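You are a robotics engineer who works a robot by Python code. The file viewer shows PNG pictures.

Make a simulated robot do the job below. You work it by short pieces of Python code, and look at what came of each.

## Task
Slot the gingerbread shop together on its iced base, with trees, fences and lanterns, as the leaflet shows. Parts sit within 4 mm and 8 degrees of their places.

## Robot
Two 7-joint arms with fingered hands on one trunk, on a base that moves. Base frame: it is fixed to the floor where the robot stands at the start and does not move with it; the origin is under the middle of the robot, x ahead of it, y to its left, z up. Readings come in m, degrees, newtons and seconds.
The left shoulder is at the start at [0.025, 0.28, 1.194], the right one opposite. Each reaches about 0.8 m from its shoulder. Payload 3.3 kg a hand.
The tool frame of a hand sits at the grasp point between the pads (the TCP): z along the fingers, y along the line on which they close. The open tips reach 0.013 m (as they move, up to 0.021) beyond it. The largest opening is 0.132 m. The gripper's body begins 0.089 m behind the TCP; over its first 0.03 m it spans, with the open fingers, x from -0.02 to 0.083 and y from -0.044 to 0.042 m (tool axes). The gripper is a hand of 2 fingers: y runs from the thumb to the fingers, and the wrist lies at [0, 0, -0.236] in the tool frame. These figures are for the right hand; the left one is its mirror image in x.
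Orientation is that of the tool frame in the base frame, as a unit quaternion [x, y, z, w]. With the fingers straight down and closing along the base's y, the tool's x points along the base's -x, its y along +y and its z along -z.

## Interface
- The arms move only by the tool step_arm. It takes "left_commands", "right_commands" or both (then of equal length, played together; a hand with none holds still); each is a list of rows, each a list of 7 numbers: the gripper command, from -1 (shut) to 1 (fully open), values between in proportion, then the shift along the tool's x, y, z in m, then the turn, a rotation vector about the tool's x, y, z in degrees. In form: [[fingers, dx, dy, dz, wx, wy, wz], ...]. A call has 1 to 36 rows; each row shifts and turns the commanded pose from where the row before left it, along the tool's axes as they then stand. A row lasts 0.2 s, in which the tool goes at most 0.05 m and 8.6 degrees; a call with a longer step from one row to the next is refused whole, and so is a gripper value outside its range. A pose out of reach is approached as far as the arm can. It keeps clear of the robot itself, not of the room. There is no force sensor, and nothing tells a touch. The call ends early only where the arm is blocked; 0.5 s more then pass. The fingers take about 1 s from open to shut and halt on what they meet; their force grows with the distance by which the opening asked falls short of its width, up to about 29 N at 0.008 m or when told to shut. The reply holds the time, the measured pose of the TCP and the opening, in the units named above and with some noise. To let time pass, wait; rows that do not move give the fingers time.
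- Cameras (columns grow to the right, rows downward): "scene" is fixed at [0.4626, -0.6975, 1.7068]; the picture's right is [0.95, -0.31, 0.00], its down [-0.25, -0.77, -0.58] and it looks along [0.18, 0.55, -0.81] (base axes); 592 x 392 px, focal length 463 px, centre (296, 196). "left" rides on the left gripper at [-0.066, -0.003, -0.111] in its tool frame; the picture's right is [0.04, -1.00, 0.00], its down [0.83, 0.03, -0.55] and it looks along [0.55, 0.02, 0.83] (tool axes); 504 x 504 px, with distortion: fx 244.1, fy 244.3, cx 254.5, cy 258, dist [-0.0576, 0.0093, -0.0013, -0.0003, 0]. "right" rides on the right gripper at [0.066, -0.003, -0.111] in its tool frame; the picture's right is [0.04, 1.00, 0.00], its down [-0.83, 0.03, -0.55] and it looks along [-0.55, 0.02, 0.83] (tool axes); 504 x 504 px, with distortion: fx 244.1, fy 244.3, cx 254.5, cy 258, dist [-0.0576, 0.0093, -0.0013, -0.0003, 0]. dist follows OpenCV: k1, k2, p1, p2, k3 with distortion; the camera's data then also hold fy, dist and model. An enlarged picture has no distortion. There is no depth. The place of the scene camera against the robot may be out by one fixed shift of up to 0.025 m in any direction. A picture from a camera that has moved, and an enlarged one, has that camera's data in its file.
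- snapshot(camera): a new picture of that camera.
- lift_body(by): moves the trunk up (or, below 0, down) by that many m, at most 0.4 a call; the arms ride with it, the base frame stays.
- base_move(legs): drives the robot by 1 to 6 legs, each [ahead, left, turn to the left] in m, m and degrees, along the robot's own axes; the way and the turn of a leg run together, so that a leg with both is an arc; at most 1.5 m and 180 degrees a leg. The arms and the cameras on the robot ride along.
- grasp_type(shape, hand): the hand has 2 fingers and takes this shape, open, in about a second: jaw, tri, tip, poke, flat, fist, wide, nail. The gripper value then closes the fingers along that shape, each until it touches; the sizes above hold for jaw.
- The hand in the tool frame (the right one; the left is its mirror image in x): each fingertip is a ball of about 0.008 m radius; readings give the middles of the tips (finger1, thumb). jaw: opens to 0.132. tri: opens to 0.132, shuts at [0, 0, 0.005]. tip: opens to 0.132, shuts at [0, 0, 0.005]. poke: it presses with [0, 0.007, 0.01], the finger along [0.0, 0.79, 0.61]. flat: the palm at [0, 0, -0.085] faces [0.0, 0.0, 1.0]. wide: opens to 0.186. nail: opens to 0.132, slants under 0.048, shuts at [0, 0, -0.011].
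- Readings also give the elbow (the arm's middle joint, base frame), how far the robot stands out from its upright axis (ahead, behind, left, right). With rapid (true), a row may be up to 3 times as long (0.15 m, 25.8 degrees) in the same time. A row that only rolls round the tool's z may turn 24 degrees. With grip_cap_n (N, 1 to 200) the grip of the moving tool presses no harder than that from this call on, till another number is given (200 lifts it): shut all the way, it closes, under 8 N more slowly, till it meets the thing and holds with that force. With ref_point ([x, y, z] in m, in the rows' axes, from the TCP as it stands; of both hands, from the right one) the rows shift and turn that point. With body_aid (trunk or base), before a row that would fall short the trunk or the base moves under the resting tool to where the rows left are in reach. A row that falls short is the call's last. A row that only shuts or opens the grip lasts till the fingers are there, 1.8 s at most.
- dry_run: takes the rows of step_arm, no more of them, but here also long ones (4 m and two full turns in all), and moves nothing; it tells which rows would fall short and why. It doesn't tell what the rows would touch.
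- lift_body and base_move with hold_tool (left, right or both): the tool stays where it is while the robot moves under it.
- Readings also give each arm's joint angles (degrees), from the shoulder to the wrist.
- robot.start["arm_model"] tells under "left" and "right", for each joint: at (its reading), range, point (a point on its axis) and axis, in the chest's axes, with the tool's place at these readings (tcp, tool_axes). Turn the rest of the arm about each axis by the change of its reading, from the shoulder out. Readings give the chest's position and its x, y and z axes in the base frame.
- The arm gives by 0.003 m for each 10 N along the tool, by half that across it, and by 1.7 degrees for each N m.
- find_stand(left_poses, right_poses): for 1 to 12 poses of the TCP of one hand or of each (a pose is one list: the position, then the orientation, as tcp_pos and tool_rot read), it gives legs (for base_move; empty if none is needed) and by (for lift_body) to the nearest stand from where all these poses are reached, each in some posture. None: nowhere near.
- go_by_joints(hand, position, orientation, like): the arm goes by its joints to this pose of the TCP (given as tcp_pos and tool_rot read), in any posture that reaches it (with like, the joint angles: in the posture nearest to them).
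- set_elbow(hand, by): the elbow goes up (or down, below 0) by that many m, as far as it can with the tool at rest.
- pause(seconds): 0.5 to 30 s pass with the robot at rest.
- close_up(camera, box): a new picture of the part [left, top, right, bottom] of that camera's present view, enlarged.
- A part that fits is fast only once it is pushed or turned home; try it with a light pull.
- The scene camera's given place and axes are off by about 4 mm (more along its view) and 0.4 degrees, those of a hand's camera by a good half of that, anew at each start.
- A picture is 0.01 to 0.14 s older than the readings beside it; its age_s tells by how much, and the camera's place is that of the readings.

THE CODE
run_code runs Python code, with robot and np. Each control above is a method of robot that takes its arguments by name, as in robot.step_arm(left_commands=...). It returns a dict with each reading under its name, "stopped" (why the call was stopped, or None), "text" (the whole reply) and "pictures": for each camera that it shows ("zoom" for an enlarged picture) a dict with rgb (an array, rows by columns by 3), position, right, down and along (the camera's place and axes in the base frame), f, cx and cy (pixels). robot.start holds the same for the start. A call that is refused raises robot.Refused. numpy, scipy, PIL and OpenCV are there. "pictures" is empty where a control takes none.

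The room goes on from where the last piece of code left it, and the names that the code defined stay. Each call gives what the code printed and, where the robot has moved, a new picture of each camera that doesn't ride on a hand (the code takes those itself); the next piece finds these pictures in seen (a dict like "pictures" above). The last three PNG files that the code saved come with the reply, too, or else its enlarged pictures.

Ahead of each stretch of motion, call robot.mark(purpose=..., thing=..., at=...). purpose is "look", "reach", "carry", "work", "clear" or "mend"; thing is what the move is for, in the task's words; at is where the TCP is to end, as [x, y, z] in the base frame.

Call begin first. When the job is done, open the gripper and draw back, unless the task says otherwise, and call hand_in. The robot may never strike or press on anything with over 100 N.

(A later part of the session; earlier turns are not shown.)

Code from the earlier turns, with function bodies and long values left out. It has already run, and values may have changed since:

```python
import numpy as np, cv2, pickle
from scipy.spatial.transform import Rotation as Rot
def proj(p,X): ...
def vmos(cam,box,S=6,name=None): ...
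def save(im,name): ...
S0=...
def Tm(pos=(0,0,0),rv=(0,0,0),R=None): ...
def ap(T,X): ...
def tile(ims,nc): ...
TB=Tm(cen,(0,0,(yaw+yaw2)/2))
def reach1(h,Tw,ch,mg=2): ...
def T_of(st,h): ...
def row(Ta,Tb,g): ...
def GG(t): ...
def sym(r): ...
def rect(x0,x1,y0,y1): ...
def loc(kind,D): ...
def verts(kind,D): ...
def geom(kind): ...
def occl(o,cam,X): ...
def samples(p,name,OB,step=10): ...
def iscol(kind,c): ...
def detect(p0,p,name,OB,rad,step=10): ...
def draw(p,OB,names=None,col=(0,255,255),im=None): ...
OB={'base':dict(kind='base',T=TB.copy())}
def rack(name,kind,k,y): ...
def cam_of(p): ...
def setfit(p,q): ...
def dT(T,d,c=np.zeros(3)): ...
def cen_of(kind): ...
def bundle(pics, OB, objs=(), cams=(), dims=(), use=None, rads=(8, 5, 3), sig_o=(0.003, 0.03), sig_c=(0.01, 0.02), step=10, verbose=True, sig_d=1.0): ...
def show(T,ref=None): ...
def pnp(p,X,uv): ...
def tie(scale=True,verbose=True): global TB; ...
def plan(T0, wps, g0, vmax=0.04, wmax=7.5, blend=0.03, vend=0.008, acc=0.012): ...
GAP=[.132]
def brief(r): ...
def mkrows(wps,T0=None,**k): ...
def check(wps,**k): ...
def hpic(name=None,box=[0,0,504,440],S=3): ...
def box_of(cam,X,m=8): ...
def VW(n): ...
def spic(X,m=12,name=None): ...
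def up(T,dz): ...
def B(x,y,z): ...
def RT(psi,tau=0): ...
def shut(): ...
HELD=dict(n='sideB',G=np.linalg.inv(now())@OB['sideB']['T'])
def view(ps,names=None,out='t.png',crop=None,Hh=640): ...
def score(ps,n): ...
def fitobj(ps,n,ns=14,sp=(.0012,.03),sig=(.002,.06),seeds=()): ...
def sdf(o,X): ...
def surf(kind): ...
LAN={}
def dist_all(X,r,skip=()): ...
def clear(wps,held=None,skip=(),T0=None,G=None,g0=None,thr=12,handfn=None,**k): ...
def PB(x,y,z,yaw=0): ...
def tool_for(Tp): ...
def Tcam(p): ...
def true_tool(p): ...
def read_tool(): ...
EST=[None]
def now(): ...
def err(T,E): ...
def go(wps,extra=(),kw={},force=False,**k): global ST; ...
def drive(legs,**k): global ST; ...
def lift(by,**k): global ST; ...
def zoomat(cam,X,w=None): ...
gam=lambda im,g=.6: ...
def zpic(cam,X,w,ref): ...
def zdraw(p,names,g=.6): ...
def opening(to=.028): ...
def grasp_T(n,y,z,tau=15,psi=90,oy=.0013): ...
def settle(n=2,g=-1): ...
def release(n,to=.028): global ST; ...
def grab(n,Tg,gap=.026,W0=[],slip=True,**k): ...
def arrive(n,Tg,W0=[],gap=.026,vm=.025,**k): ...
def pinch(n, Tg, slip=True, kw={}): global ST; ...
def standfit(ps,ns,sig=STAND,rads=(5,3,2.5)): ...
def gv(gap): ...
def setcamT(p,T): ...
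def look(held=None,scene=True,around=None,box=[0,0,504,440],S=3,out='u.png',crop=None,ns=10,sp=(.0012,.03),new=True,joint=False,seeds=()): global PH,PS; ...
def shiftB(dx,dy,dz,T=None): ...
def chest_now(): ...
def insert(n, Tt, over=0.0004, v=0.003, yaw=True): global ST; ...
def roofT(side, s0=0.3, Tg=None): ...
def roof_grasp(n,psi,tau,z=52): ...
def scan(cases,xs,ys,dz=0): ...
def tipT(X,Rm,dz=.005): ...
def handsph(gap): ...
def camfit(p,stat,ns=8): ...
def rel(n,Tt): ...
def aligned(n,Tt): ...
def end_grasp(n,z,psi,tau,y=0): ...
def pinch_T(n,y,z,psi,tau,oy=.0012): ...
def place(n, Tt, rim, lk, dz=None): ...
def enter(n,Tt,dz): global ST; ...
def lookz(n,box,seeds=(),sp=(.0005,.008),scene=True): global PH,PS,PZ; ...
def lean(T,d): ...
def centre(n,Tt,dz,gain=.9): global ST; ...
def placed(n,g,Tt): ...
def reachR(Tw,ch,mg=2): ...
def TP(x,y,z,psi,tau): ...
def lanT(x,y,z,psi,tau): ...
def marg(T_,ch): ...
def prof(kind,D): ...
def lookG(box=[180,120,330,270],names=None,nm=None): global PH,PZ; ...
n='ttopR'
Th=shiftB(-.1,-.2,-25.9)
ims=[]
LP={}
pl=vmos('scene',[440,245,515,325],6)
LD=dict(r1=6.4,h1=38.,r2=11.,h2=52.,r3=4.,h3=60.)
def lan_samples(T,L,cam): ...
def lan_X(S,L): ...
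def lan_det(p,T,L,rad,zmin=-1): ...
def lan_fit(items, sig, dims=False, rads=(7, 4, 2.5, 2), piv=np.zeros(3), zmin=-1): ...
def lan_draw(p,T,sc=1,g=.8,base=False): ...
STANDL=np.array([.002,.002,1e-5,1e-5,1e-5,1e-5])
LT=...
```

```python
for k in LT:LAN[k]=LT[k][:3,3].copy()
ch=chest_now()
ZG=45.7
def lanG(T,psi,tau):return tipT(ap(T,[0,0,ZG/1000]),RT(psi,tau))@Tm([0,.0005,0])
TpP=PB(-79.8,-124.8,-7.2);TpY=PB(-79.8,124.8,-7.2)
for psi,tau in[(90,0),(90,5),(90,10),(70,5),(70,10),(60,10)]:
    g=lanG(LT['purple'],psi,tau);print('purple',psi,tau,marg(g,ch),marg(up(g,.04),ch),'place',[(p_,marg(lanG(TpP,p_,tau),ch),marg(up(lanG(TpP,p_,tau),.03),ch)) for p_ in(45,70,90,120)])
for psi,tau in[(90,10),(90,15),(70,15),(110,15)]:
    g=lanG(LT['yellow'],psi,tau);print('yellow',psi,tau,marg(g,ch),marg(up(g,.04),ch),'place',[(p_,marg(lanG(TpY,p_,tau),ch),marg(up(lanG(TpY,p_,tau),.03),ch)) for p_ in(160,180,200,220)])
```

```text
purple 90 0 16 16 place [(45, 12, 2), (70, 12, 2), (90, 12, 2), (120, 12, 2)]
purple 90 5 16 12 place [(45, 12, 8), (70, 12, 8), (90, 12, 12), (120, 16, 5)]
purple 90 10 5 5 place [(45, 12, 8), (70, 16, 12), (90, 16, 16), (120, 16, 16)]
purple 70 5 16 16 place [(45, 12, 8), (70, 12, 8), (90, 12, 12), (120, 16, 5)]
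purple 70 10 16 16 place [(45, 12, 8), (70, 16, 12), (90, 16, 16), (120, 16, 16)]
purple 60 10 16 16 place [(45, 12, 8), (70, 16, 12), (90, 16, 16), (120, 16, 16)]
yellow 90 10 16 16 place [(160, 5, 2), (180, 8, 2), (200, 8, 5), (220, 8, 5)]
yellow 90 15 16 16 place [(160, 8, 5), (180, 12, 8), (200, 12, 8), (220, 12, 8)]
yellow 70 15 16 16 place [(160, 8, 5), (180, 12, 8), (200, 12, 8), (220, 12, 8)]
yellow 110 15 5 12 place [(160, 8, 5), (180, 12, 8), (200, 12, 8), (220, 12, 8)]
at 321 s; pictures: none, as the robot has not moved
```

```python
OB[n].pop('piv',None)
PSI,TAU=82,8
pg=lanG(LT['purple'],PSI,TAU)
W=[(shiftB(0,-30,16),.030,.02),(shiftB(-25,25,62,pg),.04),(shiftB(0,-2,28,pg),.04,.028),(pg,.04,.014)]
op=opening(.028);GAP[0]=.028;clear(W,thr=16,blend=.018)
rows=op+mkrows(W,blend=.018)+settle(1,gv(.04));tx=robot.dry_run(right_commands=rows)['text'];print(len(rows),tx.split('\n')[0])
assert 'fall short' not in tx
robot.mark(purpose='reach',thing='purple lantern',at=[float(v) for v in pg[:3,3]])
ST=robot.step_arm(right_commands=rows);EST[0]=pg.copy();GAP[0]=.04;HELD.clear()
print(ST['stopped'],err(read_tool(),pg),np.round(ST['right_joint angles']),ST['right_fingertips'])
PS=spic(np.vstack([VW('ttopR'),VW('tlowR')]));PS['fit']=dict(S0['fit'])
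standfit([PS],['tlowR','ttopR'],sig=(.001,.001,.001,.01,.01,.01))
save(cv2.resize(np.hstack([gam(PS['rgb']),zdraw(PS,['ttopR','tlowR'])]),None,fx=2,fy=2,interpolation=cv2.INTER_CUBIC),'b.png')
PH=hpic();camfit(PH,list(OB));TT=true_tool(PH);print('tool vs plan',err(TT,now()));EST[0]=TT
PZ=vmos('right',[190,150,330,300],6);PZ['fit']=PH['fit']
save(lan_draw(PZ,LT['purple']),'a.png')
```

```text
clear(10 rows): hand-tlowR 7.8@1, hand-ttopR 9.2@1, hand-purple 8.1@10
15 every row is in reach
None [-0.4 -3.1 -0.6] [-0.16  0.2  -0.25] [  88.   51. -133.   33.  -59.   43.  -88.] [[-0.0004, 0.0277, 0.0047], [-0.0004, -0.0284, 0.0054]]
  tlowR 30.3 -118.9 -7.1 | 0.02 0.38 89.11 [(91, 0.22)]
  ttopR 30.6 -119.0 0.7 | 0.03 -0.02 -0.23 [(86, 0.3)]
 cam n 605 med 0.35 scores [539, 538] of 1168 sd [0.19 0.16 0.3 ]
tool vs plan [-0.9 -2.1 -0.1] [-0.12  0.2  -0.25]
at 325 s; pictures: scene, b.png, a.png
```

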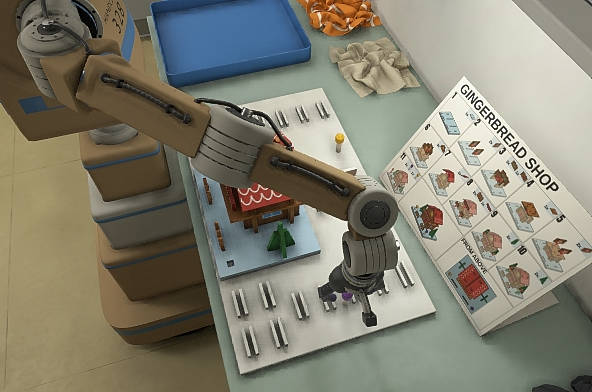

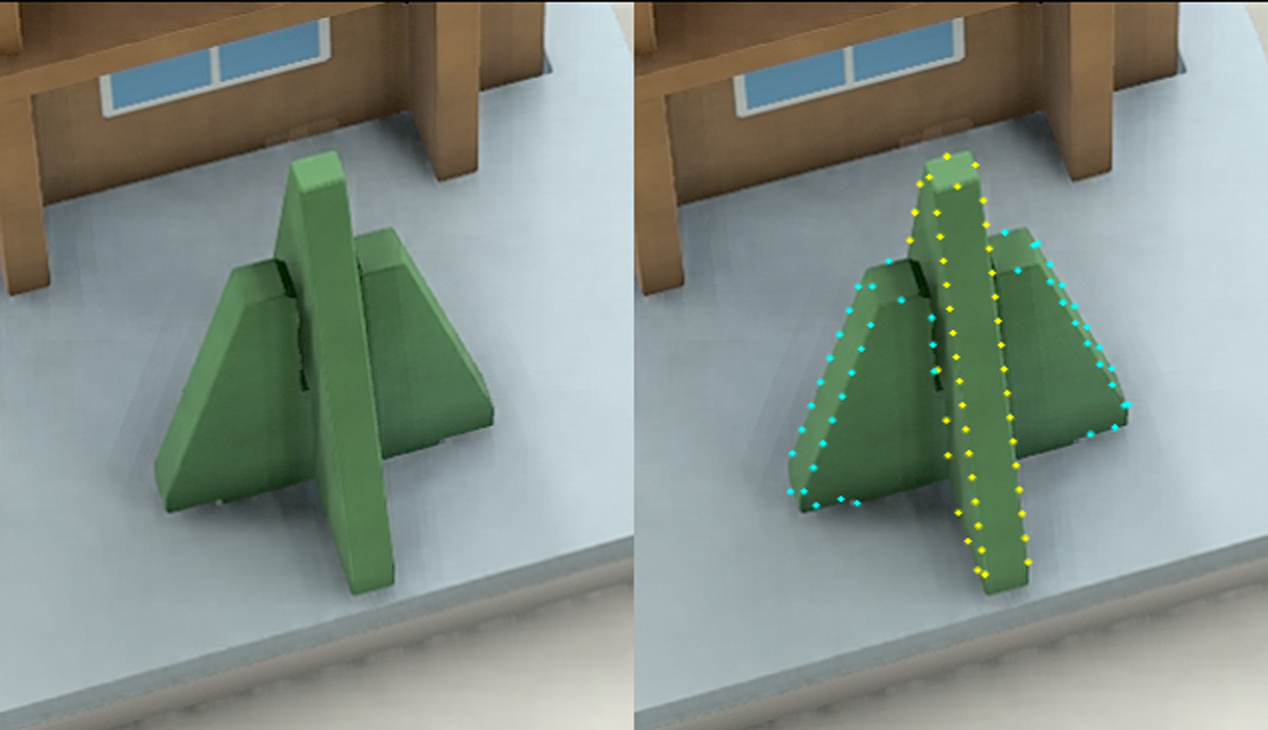

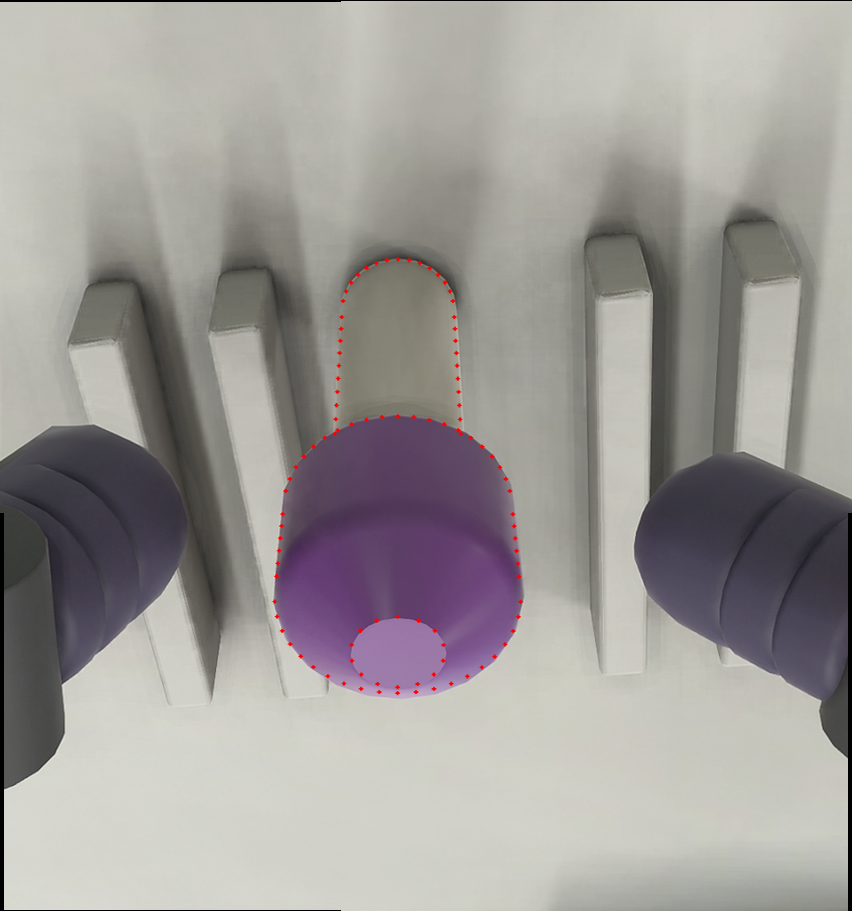

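```python
d=(np.linalg.inv(now())@pg)[:3,3];print(d*1000)
d=[float(d[0])*.9,-.001,float(d[2])]
rows=[[gv(.033),*d,0,0,0]]+[[gv(g),0,0,0,0,0,0] for g in(.028,.0245,.021,.0175)]+shut()
ST=robot.step_arm(right_commands=rows);EST[0]=now()@Tm(d);GAP[0]=0
print(ST['right_finger_gap'],ST['right_fingertips'],ST['stopped'])
def lookL(k,scene=False,box=[190,150,330,300],sig=(.0008,.0008,.0005,.02,.02,1e-5),zmin=-1,fit=True,first=False):
    global PH,PZ,PS
    PH=hpic();camfit(PH,list(OB));TT=true_tool(PH);print(' tool',show(TT),'vs plan',err(TT,now()));EST[0]=TT
    PZ=vmos('right',box,6);PZ['fit']=PH['fit'];ps=[PZ]
    T=LT[k] if first else TT@HELD['G']
    if scene:
        PS=spic(ap(T,np.array([[a,b,z] for a in(-.016,.016) for b in(-.016,.016) for z in(-.012,.06)])),m=4);PS['fit']=dict(S0['fit'])
        if scene>1:ps.append(PS)
    T0=T
    if fit:T=lan_fit({k:(T,ps)},np.array(sig),rads=(12,7,4,2.5),piv=np.array([0,0,ZG/1000]),zmin=zmin)[k];print(' slip',show(T,T0))
    else:print(' ',show(T))
    LT[k]=T;HELD.update(n=None,G=np.linalg.inv(TT)@T)
    ims=[lan_draw(PZ,T,base=True)]
    if scene:ims.append(lan_draw(PS,T,3,base=True))
    save(tile(ims,len(ims)),'a.png')
lookL('purple',first=True,scene=1)
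```

```text
[-2.21488273 -0.62603349  0.20061493]
0.0224 [[-0.0004, 0.0137, 0.0025], [-0.0004, -0.0169, 0.0027]] None
 cam n 580 med 0.39 scores [517, 516] of 1022 sd [0.21 0.16 0.27]
 tool 117.0 -270.6 33.5 | 179.88 7.84 -98.31 vs plan [-0.4  0.1  0.3] [-0.02 -0.05 -0.05]
 n [99] med 0.55 sd [0.02 0.1  0.15 0.08 0.05 0.  ]
  purple 117.6 -270.9 -15.8 | -0.08 0.70 -0.00
 slip -0.0 -1.1 1.6 | -0.08 0.70 -0.00
at 327 s; pictures: scene, a.png
```

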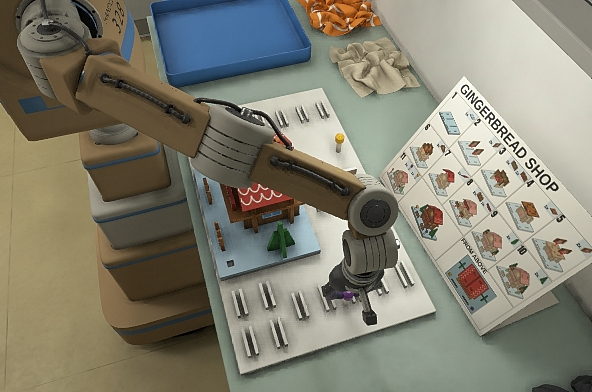

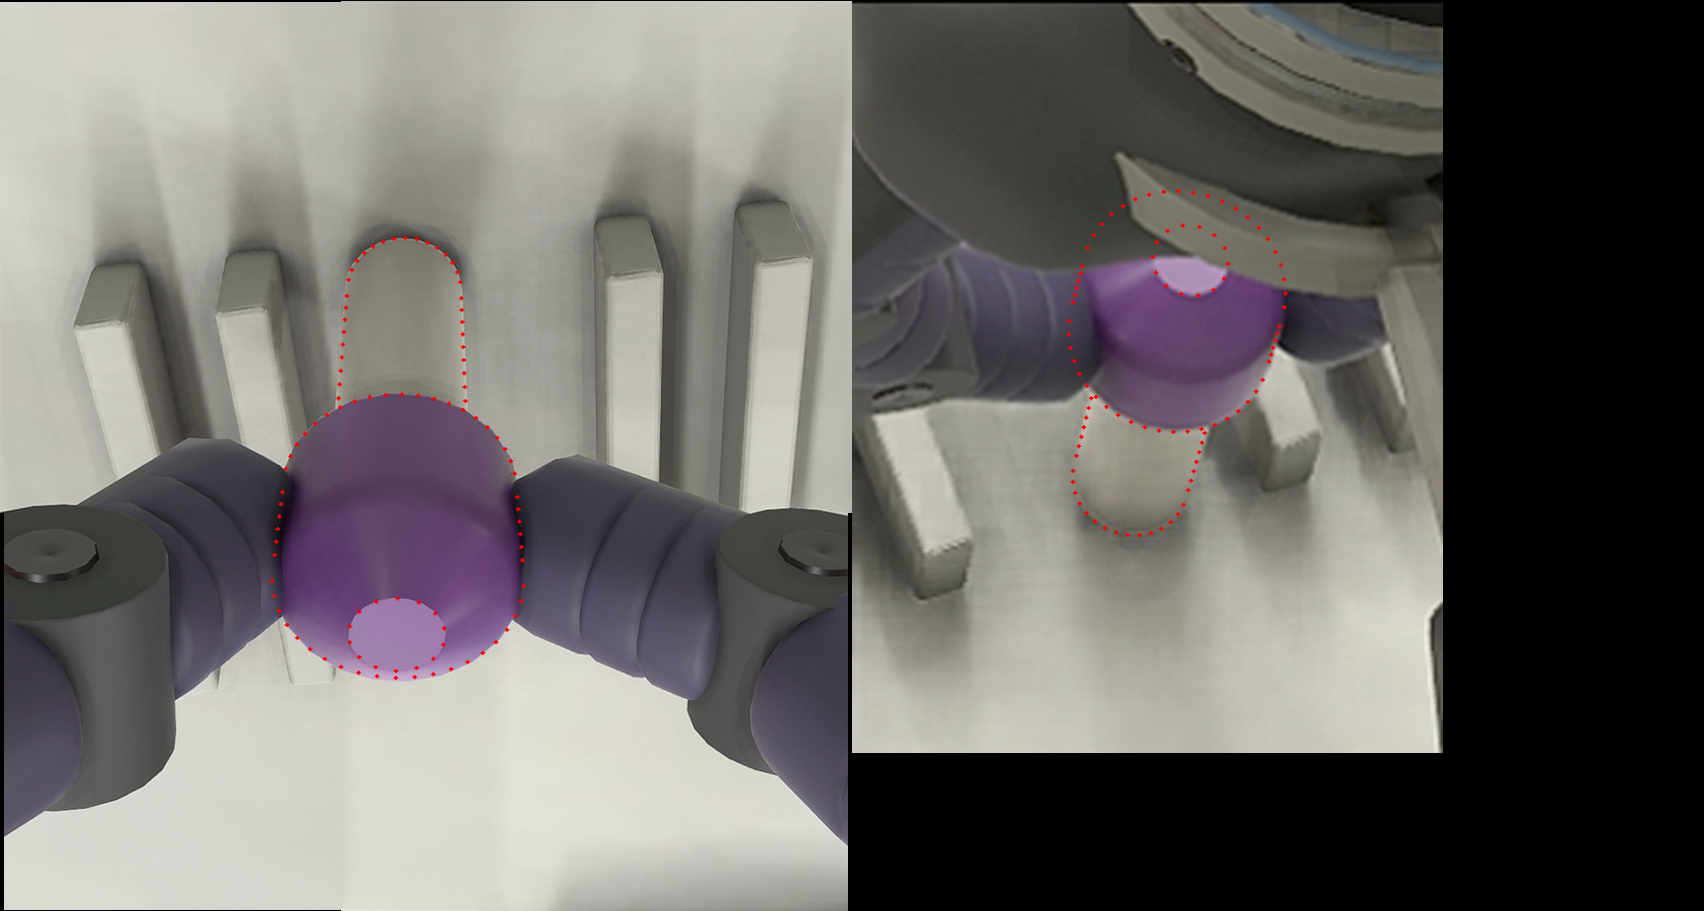

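```python
k='purple'
def lanTool(x,y,z,psi_add=0):
    return PB(x,y,z,psi_add)@np.linalg.inv(HELD['G'])
def lclear(W,k,thr=16,**kw):
    G=HELD['G']
    def hf(gap):
        c,r=handsph(.021);P=ap(G,np.array([[0,0,z/1000] for z in(6,14,22,30,45,50)]));return np.vstack([c,P]),np.r_[r,6.4,6.4,6.4,6.4,11,11]
    clear(W,skip=(k,),handfn=hf,thr=thr,**kw)
H=lanTool(-79.8,-124.8,7.5,8);print(show(H))
W=[(up(now(),.03),0,.018),(lanTool(0,-205,22,4),0),(lanTool(-72,-142,18,8),0,.03),(up(H,.005),0,.02),(H,0,.01)]
lclear(W,k,blend=.016)
robot.mark(purpose='carry',thing='purple lantern',at=[float(v) for v in lanTool(-79.8,-124.8,-7.2,8)[:3,3]])
go(W,extra=settle(2),blend=.016)
lookL(k,scene=1,box=[190,130,330,300])
```

```text
-81.0 -124.7 56.8 | -179.44 8.02 -90.21
 clear(11 rows): hand-tray 5.3@1, hand-base 9.0@11
go t 331.0 rows 13 miss [ 0.7 -0.5 -1.8] [-0.11 -0.19  0.02] gap 0.0223 q [102, 100, -117, 127, -74, -4, -63] 
 cam n 1215 med 0.56 scores [873, 869] of 2060 sd [0.09 0.07 0.08]
 tool -80.4 -123.6 56.3 | -179.33 7.90 -90.17 vs plan [ 0.6  1.1 -0.5] [-0.12 -0.1   0.03]
 n [98] med 0.55 sd [0.02 0.11 0.16 0.08 0.05 0.  ]
  purple -78.9 -124.1 7.3 | -0.04 -0.47 8.03
 slip 0.2 -0.3 0.3 | 0.09 -0.38 -0.00
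at 331 s; pictures: scene, a.png
```

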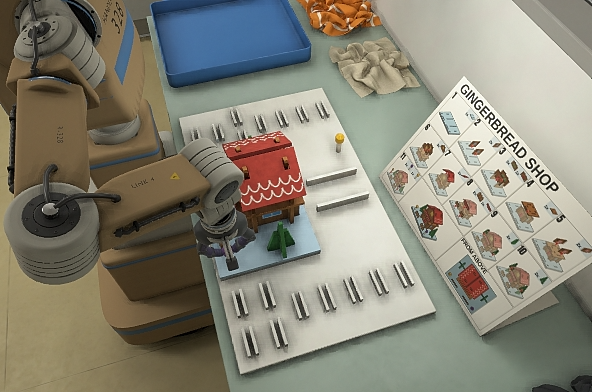

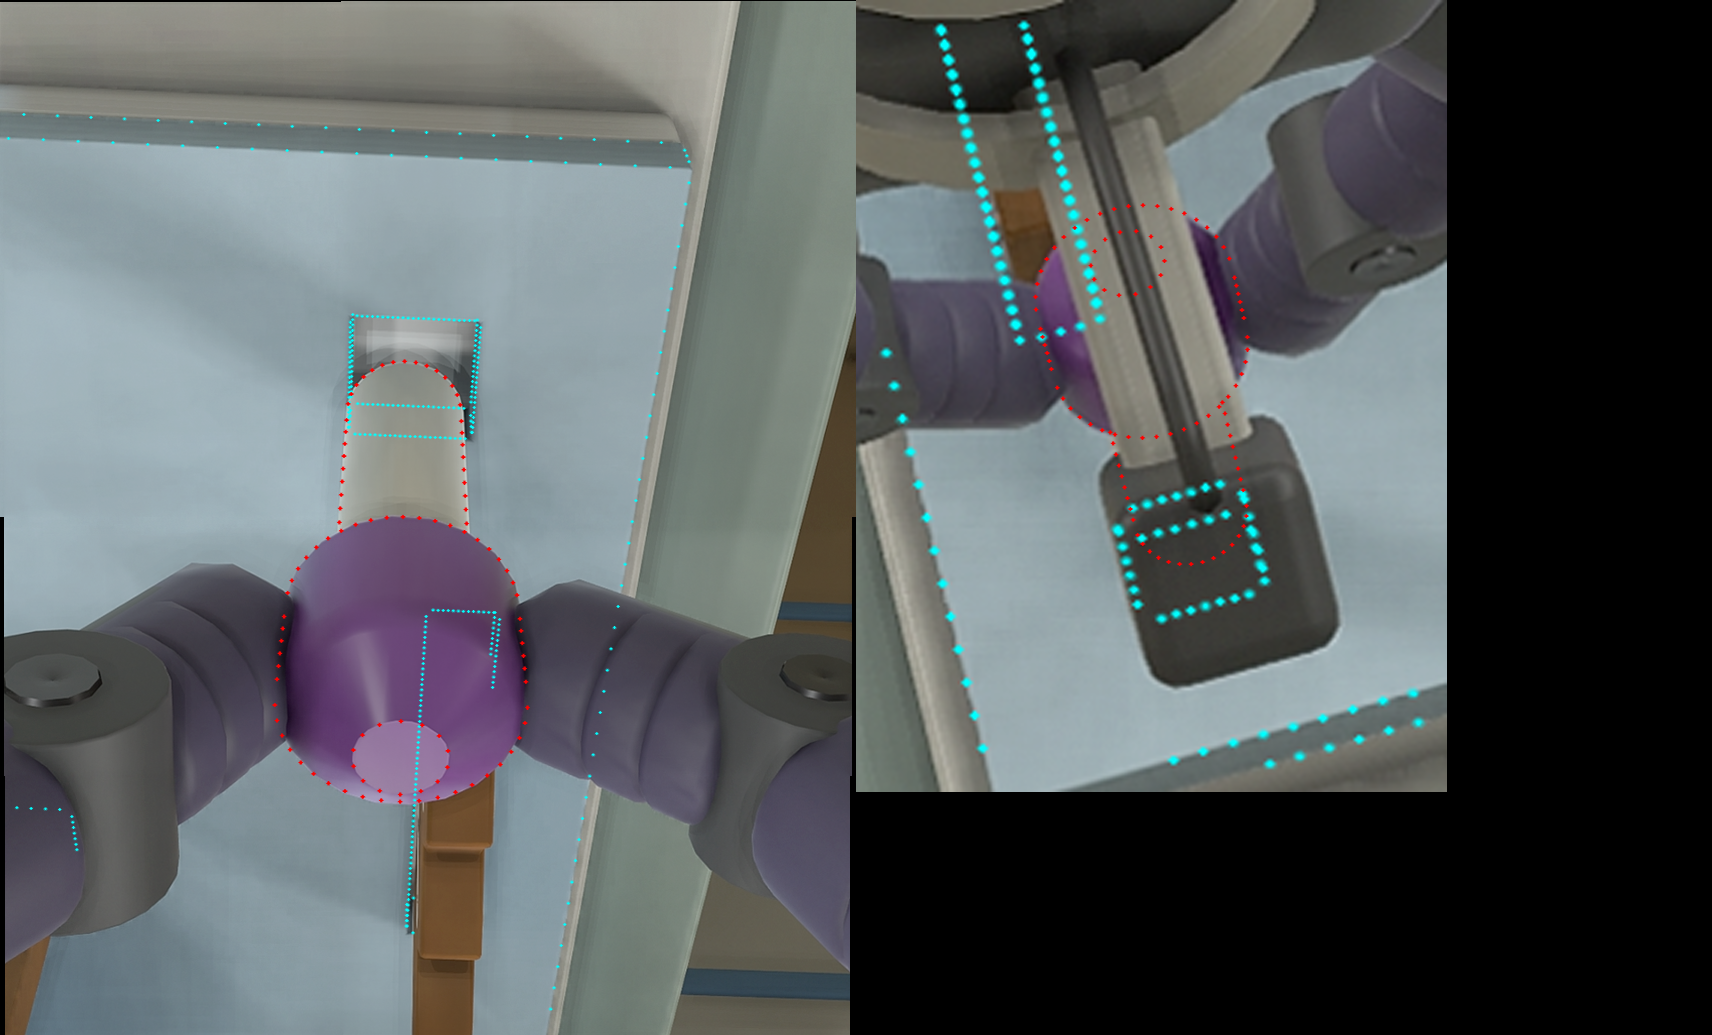

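```python
def lanTo(k,x,y,z,gain=1.,level=False):
    T=LT[k];p=ap(np.linalg.inv(TB),T[:3,3])*1000;q=np.array([p[0]+gain*(x-p[0]),p[1]+gain*(y-p[1]),z]);Rm=T[:3,:3]
    if level:Rm=Rot.align_vectors([TB[:3,2]],[Rm[:,2]])[0].as_matrix()@Rm
    return Tm(B(*q),R=Rm)@np.linalg.inv(HELD['G'])
go([(lanTo(k,-79.8,-124.8,2.6,.9),0,.003)],extra=settle(2),vend=.003)
lookL(k,box=[190,130,330,300],sig=(.0005,.0003,.0002,.01,.01,1e-5))
```

```text
go t 331.8 rows 4 miss [-0.8 -1.  -1.2] [ 0.16 -0.04 -0.06] gap 0.0223 q [102, 100, -118, 127, -73, -5, -64] 
 cam n 1151 med 0.49 scores [853, 835] of 2026 sd [0.09 0.06 0.08]
 tool -81.2 -124.9 51.6 | -179.23 7.92 -90.20 vs plan [ 0.1 -0.6 -0.1] [ 0.02 -0.1  -0.04]
 n [97] med 0.62 sd [0.02 0.09 0.12 0.08 0.05 0.  ]
  purple -79.5 -125.2 2.5 | 0.10 -0.65 7.99
 slip 0.0 0.1 0.0 | 0.13 -0.08 -0.00
at 332 s; pictures: scene, a.png
```

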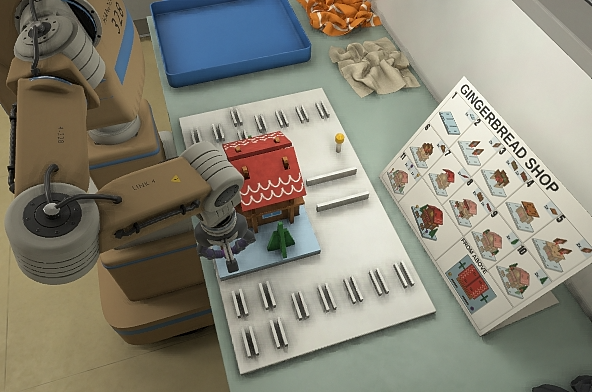

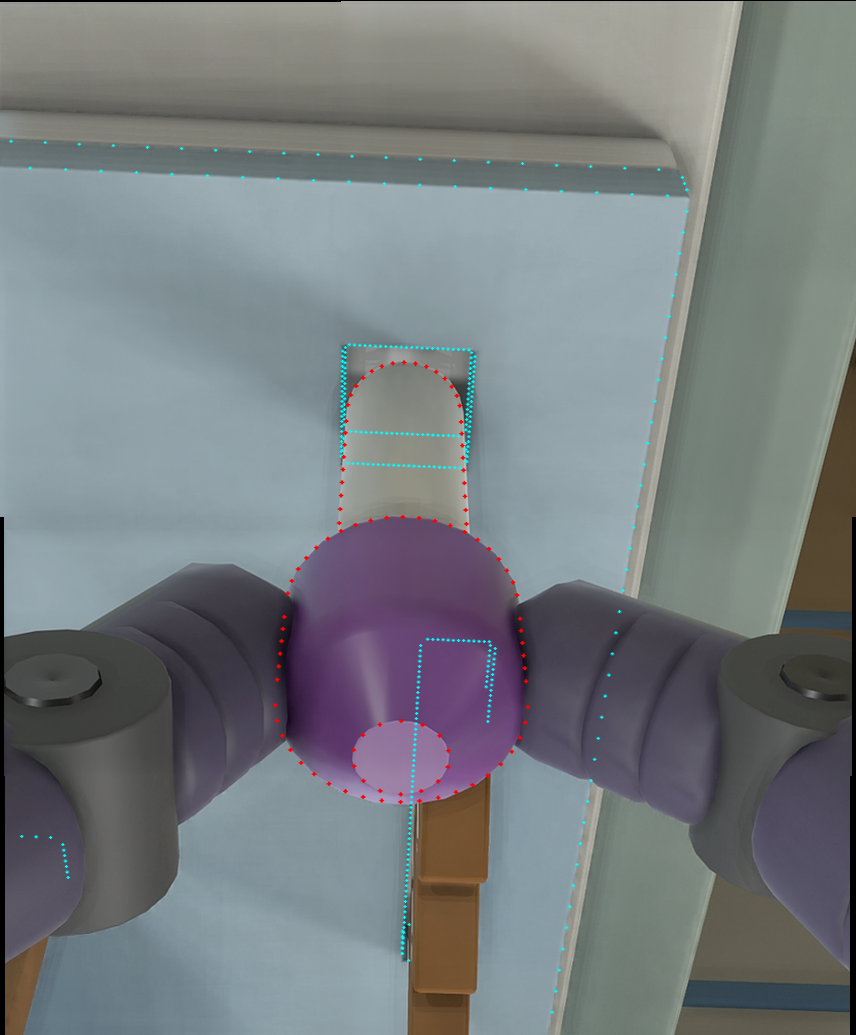

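```python
A=shiftB(-.25,.2,-.4);Bt=shiftB(-.25,.2,-4.6)
rows=[row(now(),A,-1)];EST[0]=A;rows+=mkrows([(Bt,0)],vmax=.0015,vend=.0008,acc=.001)+settle(1)
ST=robot.step_arm(right_commands=rows);EST[0]=Bt
lookL(k,box=[190,130,330,300],sig=(.0005,.0003,.0002,.01,.01,1e-5),zmin=2.5)
```

```text
cam n 1131 med 0.49 scores [850, 842] of 1994 sd [0.09 0.06 0.08]
 tool -80.7 -124.6 47.4 | -179.22 7.88 -90.20 vs plan [0.7 0.1 0.5] [-0.05 -0.01 -0.01]
 n [78] med 0.63 sd [0.02 0.09 0.13 0.19 0.07 0.  ]
  purple -79.1 -124.9 -1.5 | 0.20 -0.68 7.98
 slip 0.0 0.1 0.1 | 0.15 -0.02 -0.00
at 333 s; pictures: scene, a.png
```

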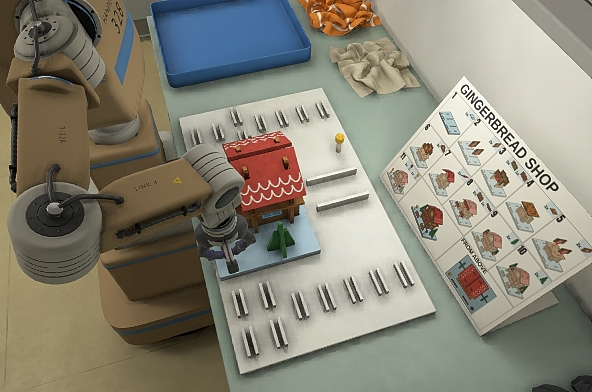

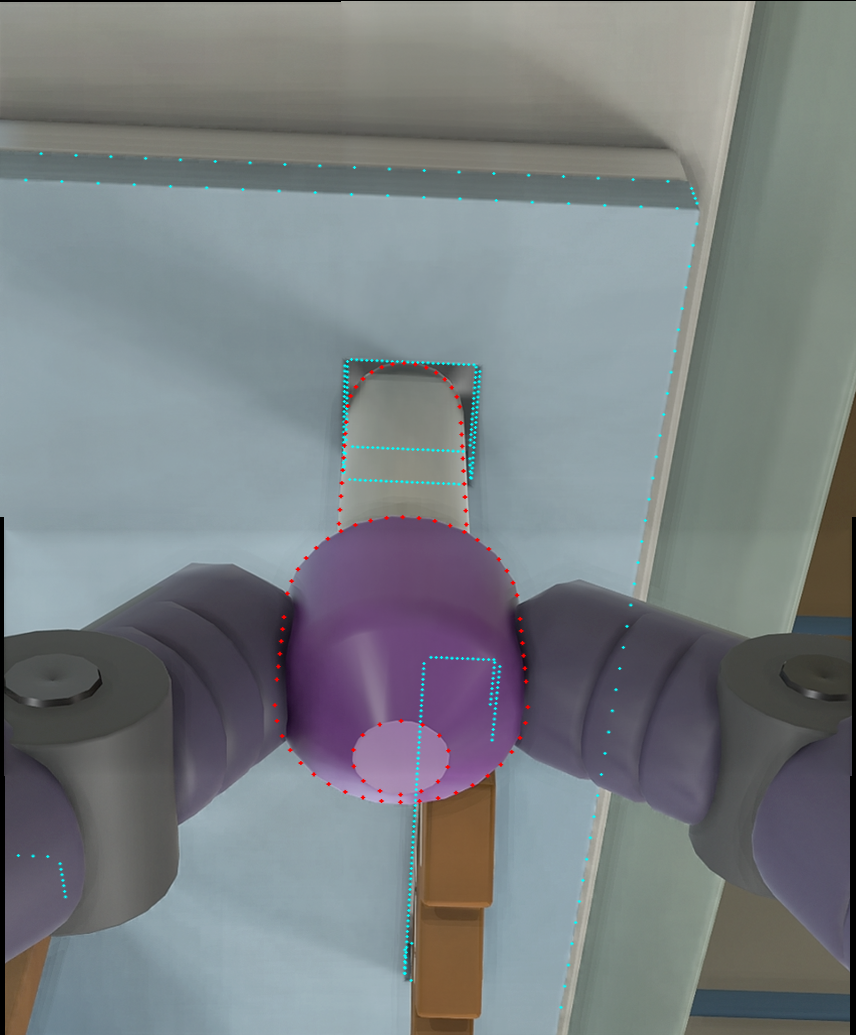

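```python
go([(shiftB(-.5,0,-6.1),0,.0025)],extra=settle(1),vend=.0015)
lookL(k,box=[190,130,330,300],sig=(.0005,.0003,.0003,.01,.01,1e-5),zmin=9)
```

```text
go t 334.5 rows 4 miss [ 0.5 -0.5  1.1] [0.14 0.01 0.01] gap 0.0224 q [100, 99, -119, 126, -70, -6, -65] 
 cam n 1084 med 0.45 scores [854, 845] of 1934 sd [0.09 0.06 0.08]
 tool -80.9 -124.1 42.7 | -179.18 7.88 -90.17 vs plan [0.3 0.4 1.4] [-0.   -0.04  0.02]
 n [76] med 0.44 sd [0.02 0.09 0.14 0.2  0.08 0.  ]
  purple -79.3 -124.7 -5.9 | -0.15 -0.58 8.01
 slip -0.1 -0.2 0.3 | -0.34 0.14 -0.00
at 334 s; pictures: scene, a.png
```

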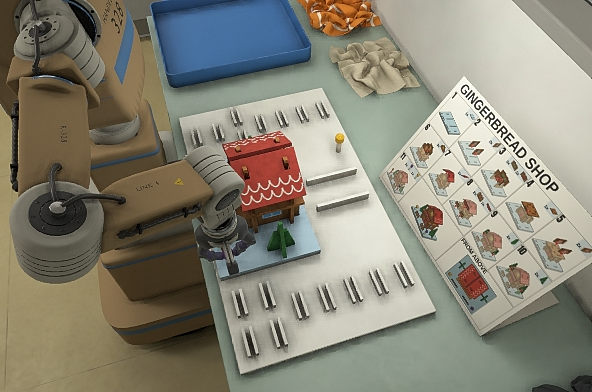

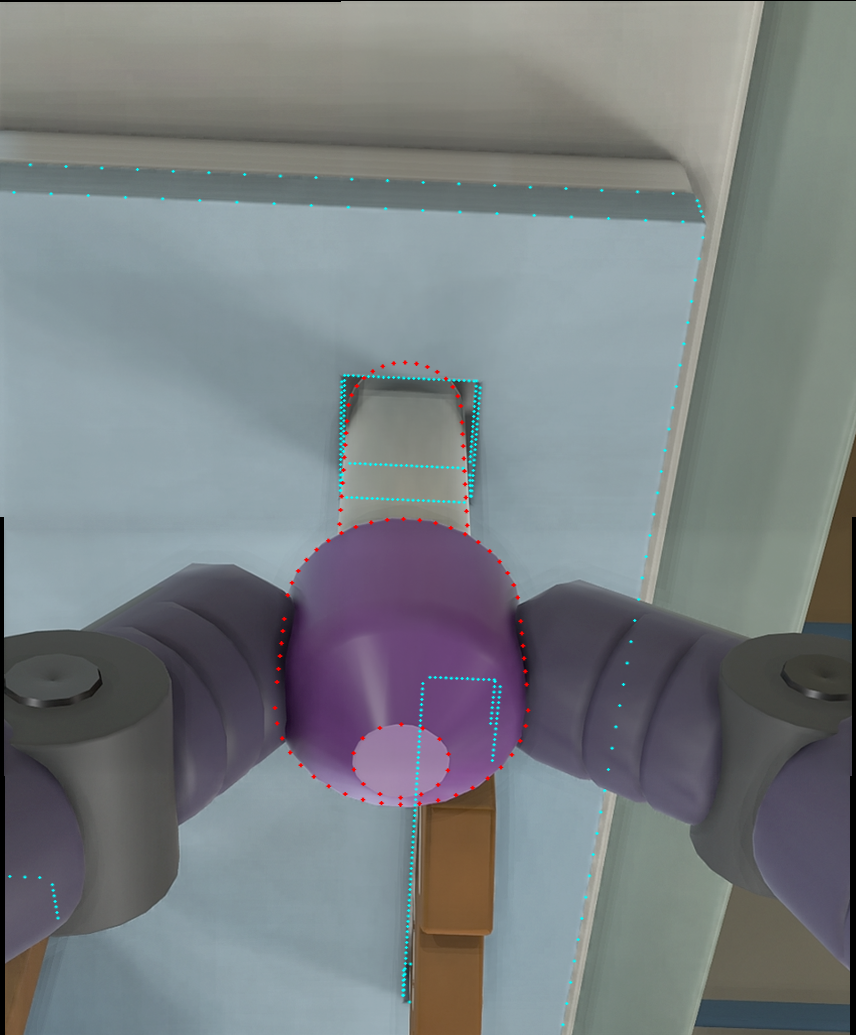

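```python
EST[0]=shiftB(-.2,-.3,-1.2)
LT['purple']=PB(-79.4,-124.7,-7.2);LAN['purple']=LT['purple'][:3,3].copy()
yg=lanG(LT['yellow'],92,15)
W=[(shiftB(0,-2,36),.04,.02),(TP(-58,-130,140,90,10),.04),(TP(15,-75,200,90,6),.04),(TP(115,15,197,91,10),.04),(shiftB(-14,-14,75,yg),.04),(shiftB(0,-3,28,yg),.04,.028),(yg,.04,.014)]
op=[[gv(g),0,0,0,0,0,0] for g in(.018,.022,.027,.038)]
GAP[0]=.038;clear(W,thr=18,blend=.022)
rows=op+mkrows(W,blend=.022)+settle(1,gv(.04));tx=robot.dry_run(right_commands=rows)['text'];print(len(rows),tx.split('\n')[0])
```

```text
clear(19 rows): hand-purple 6.9@1, hand-roofB 10.3@10, hand-roofA 6.8@11, hand-gabR 16.3@11, hand-yellow 8.1@19
24 right hand would fall short: row 17, 18, 19, 20, 21, 22, 23 (row 17: joint 1, 2 at its end (1 is at the shoulder); short by 0.005 m and 0.0 degrees; another posture of the arm reaches the last pose; with body_aid the robot looks for a place from which the rows are in reach)
at 334 s; pictures: scene
```

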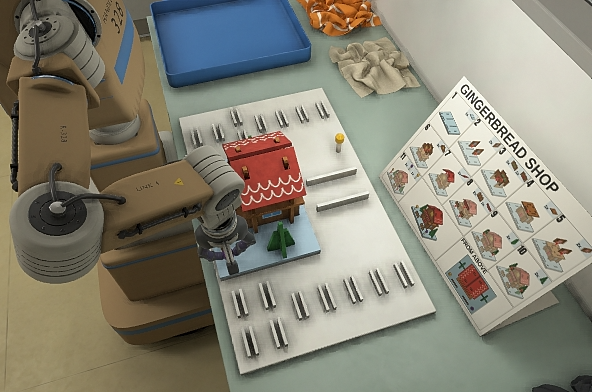

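```python
W=[(shiftB(0,-2,36),.04,.02),(TP(-30,-158,112,90,10),.04),(TP(70,-150,116,90,10),.04),(TP(170,-100,110,91,11),.04),(shiftB(-10,-28,62,yg),.04),(shiftB(0,-3,28,yg),.04,.028),(yg,.04,.014)]
clear(W,thr=18,blend=.022)
rows=op+mkrows(W,blend=.022)+settle(1,gv(.04));tx=robot.dry_run(right_commands=rows)['text'];print(len(rows),tx)
```

```text
clear(19 rows): hand-purple 6.8@1, hand-yellow 8.1@19
24 right hand would fall short: row 17, 18, 19, 20, 21, 22, 23 (row 17: joint 1, 2 at its end (1 is at the shoulder); short by 0.04 m and 1.0 degrees; another posture of the arm reaches the last pose; with body_aid the robot looks for a place from which the rows are in reach)
right fingertips at the last pose, as now bent (base frame): [[0.793, -0.014, 0.859], [0.824, -0.013, 0.859]]
at 334 s; pictures: scene
```

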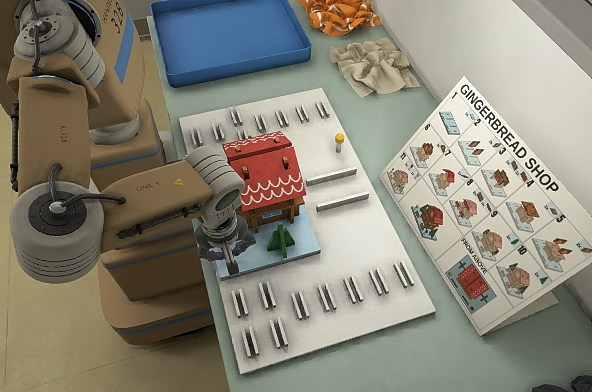

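```python
def dr(W,pre=op,**k):
    rows=list(pre)+mkrows(W,**k);tx=robot.dry_run(right_commands=rows[:36])['text'].split('\n')[0];return len(rows),tx[:150]
tail=[(shiftB(-10,-28,62,yg),.04),(shiftB(0,-3,28,yg),.04,.028),(yg,.04,.014)]
r=robot.dry_run(right_commands=op);print(r.keys())
C_={
 'low':[(shiftB(0,-2,30),.04,.02),(TP(-50,-185,76,90,8),.04),(TP(40,-200,75,90,8),.04),(TP(170,-125,85,91,11),.04)],
 'low2':[(shiftB(0,-2,30),.04,.02),(TP(-50,-185,76,90,14),.04),(TP(40,-215,70,90,16),.04),(TP(170,-125,80,91,15),.04)],
 'low0':[(shiftB(0,-2,30),.04,.02),(TP(-50,-185,76,90,3),.04),(TP(40,-195,70,90,0),.04),(TP(170,-125,80,91,8),.04)],
 'leanx':[(shiftB(0,-2,34),.04,.02),(lean(TP(-30,-158,112,90,8),12),.04),(lean(TP(70,-150,116,90,8),12),.04),(TP(170,-100,110,91,11),.04)],
 'leanx2':[(shiftB(0,-2,34),.04,.02),(lean(TP(-45,-178,85,90,8),10),.04),(lean(TP(60,-185,80,90,8),8),.04),(TP(170,-110,90,91,11),.04)],
}
for k_,W_ in C_.items():print(k_,dr(W_+tail,blend=.022))
```

```text
dict_keys(['stopped', 'text', 'every row is in reach', 'right fingertips at the last pose, as now bent (base frame)', 'pictures'])
low (24, 'every row is in reach')
low2 (24, 'every row is in reach')
low0 (24, 'every row is in reach')
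leanx (23, 'right hand would fall short: row 17, 18, 19, 20, 21, 22, 23 (row 17: joint 1, 2 at its end (1 is at the shoulder); short by 0.04 m and 1.0 degrees; an')
leanx2 (24, 'every row is in reach')
at 334 s; pictures: scene
```

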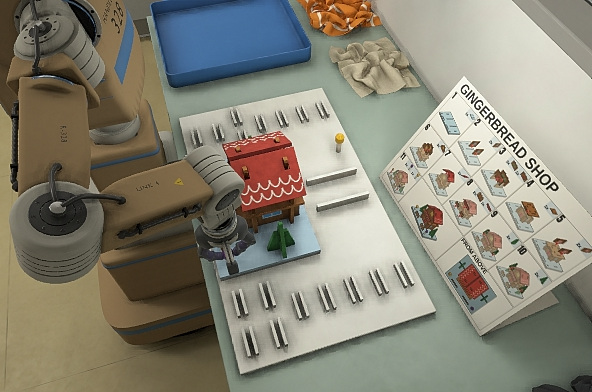

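```python
W=[(shiftB(0,-12,29),.04,.018),(TP(-50,-185,76,90,10),.04),(TP(45,-198,75,90,10),.04),(TP(172,-122,85,91,12),.04)]+tail
clear(W,thr=20,blend=.02)
rows=op+mkrows(W,blend=.02)+settle(1,gv(.04));tx=robot.dry_run(right_commands=rows)['text'];print(len(rows),tx.split('\n')[0])
assert 'fall short' not in tx
robot.mark(purpose='reach',thing='yellow lantern',at=[float(v) for v in yg[:3,3]])
ST=robot.step_arm(right_commands=rows);EST[0]=yg.copy();GAP[0]=.04;HELD.clear()
print(ST['stopped'],err(read_tool(),yg),np.round(ST['right_joint angles']),ST['right_fingertips'])
p=spic(ap(LT['purple'],np.array([[a,b,z] for a in(-.02,.02) for b in(-.02,.02) for z in(0,.06)])),m=4);p['fit']=dict(S0['fit'])
LT['purple']=lan_fit({'purple':(LT['purple'],[p])},np.array([.001,.001,.0005,.02,.02,1e-5]),zmin=9)['purple']
save(lan_draw(p,LT['purple'],3,base=True),'b.png')
PH=hpic();camfit(PH,list(OB));TT=true_tool(PH);print('tool vs plan',err(TT,now()))
PZ=vmos('right',[190,150,330,300],6);PZ['fit']=PH['fit']
save(lan_draw(PZ,LT['yellow']),'a.png')
```

```text
clear(20 rows): hand-purple 6.8@1, hand-yellow 8.1@20
25 every row is in reach
None [-0.7  0.2 -1.6] [-0.08  0.3  -0.04] [  85.   14. -112.   37.  -64.   28.  -62.] [[0.0003, 0.0271, 0.0049], [-0.001, -0.0277, 0.0048]]
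 n [80] med 0.23 sd [0.17 0.48 0.48 0.52 0.22 0.  ]
  purple -79.6 -124.3 -7.2 | -0.09 0.06 -0.00
 cam n 22 med 0.08 scores [22, 22, 21, 21] of 25 sd [1.43 1.34 1.27]
tool vs plan [-2.1  1.2 -3.1] [-0.13  0.44  0.12]
at 341 s; pictures: scene, b.png, a.png
```

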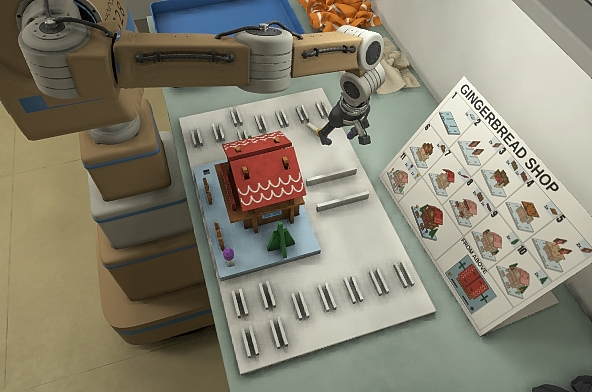

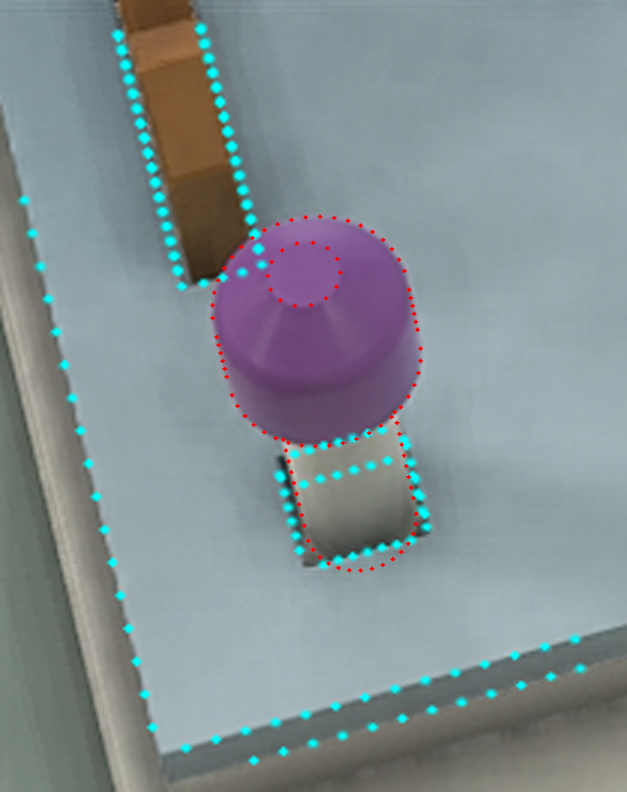

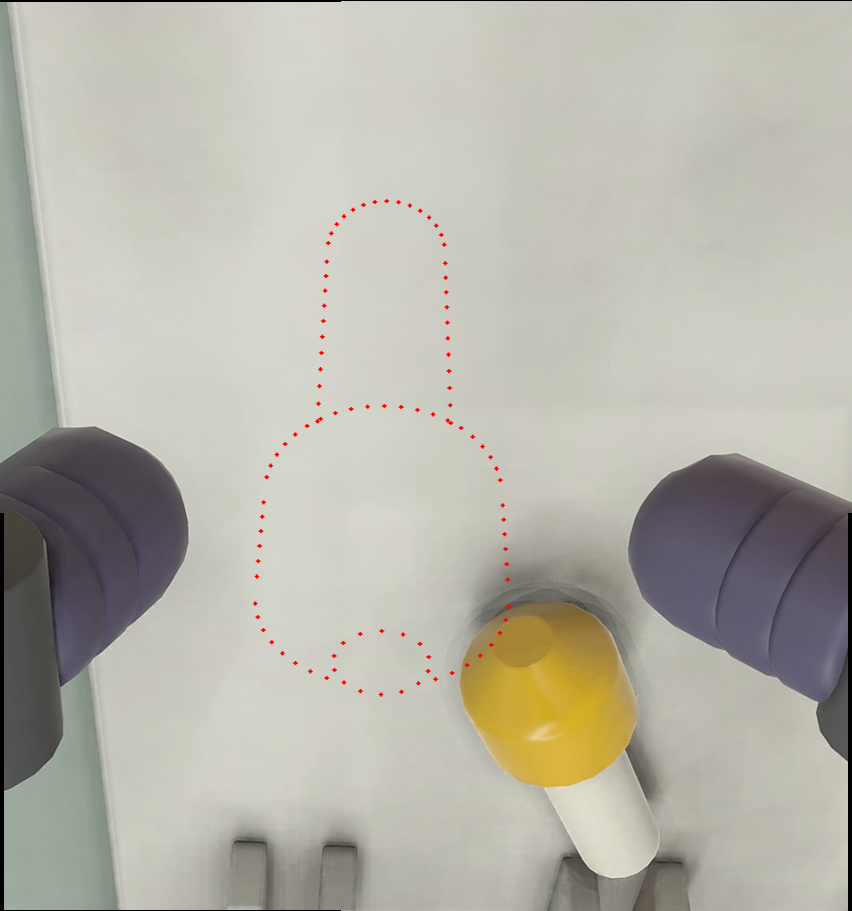

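```python
print(ST['text'])
PS=vmos('scene',[285,100,365,160],6);PS['fit']=dict(S0['fit'])
PH=hpic(box=[0,0,504,504]);
save(cv2.resize(PS['rgb'],None,fx=2,fy=2,interpolation=cv2.INTER_CUBIC),'a.png');save(cv2.resize(PH['rgb'],None,fx=.7,fy=.7,interpolation=cv2.INTER_AREA),'b.png')
```

```text
time: 340.9
left_tcp_pos: [0.6349, 0.6459, 1.0977]
left_tool_rot: [-0.002, 1.0, -0.001, 0.0]
left_finger_gap: 0.1318
left_shape: jaw
left_fingertips: [[-0.0001, 0.0746, 0.0052], [-0.0001, -0.0748, 0.0046]]
left_joint angles: [122.5, -14.1, 96.3, 104.5, 83.8, 30.1, -90.4]
left_elbow: [0.5596, 0.4484, 1.4016]
right_tcp_pos: [0.807, -0.0147, 0.8609]
right_tool_rot: [0.711, -0.691, -0.096, -0.089]
right_finger_gap: 0.0408
right_shape: jaw
right_fingertips: [[0.0003, 0.0271, 0.0049], [-0.001, -0.0277, 0.0048]]
right_joint angles: [85.4, 13.7, -111.7, 37.3, -64.2, 28.1, -61.9]
right_elbow: [0.6026, -0.1108, 1.2143]
right joints allow a turn about the tool's z of: [250.0, -140.0]
trunk travel left (down, up): [-0.532, 0.228]
robot x, y, heading: [0.2937, 0.2103, 0.2]
stands out: [0.583, 0.306, 0.517, 0.394]
chest position: [0.2999, 0.2121, 1.2515]
chest axes: [[0.9998, 0.004, -0.0175], [-0.004, 1.0, 0.0], [0.0175, 0.0001, 0.9998]]
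at 341 s; pictures: a.png, b.png
```

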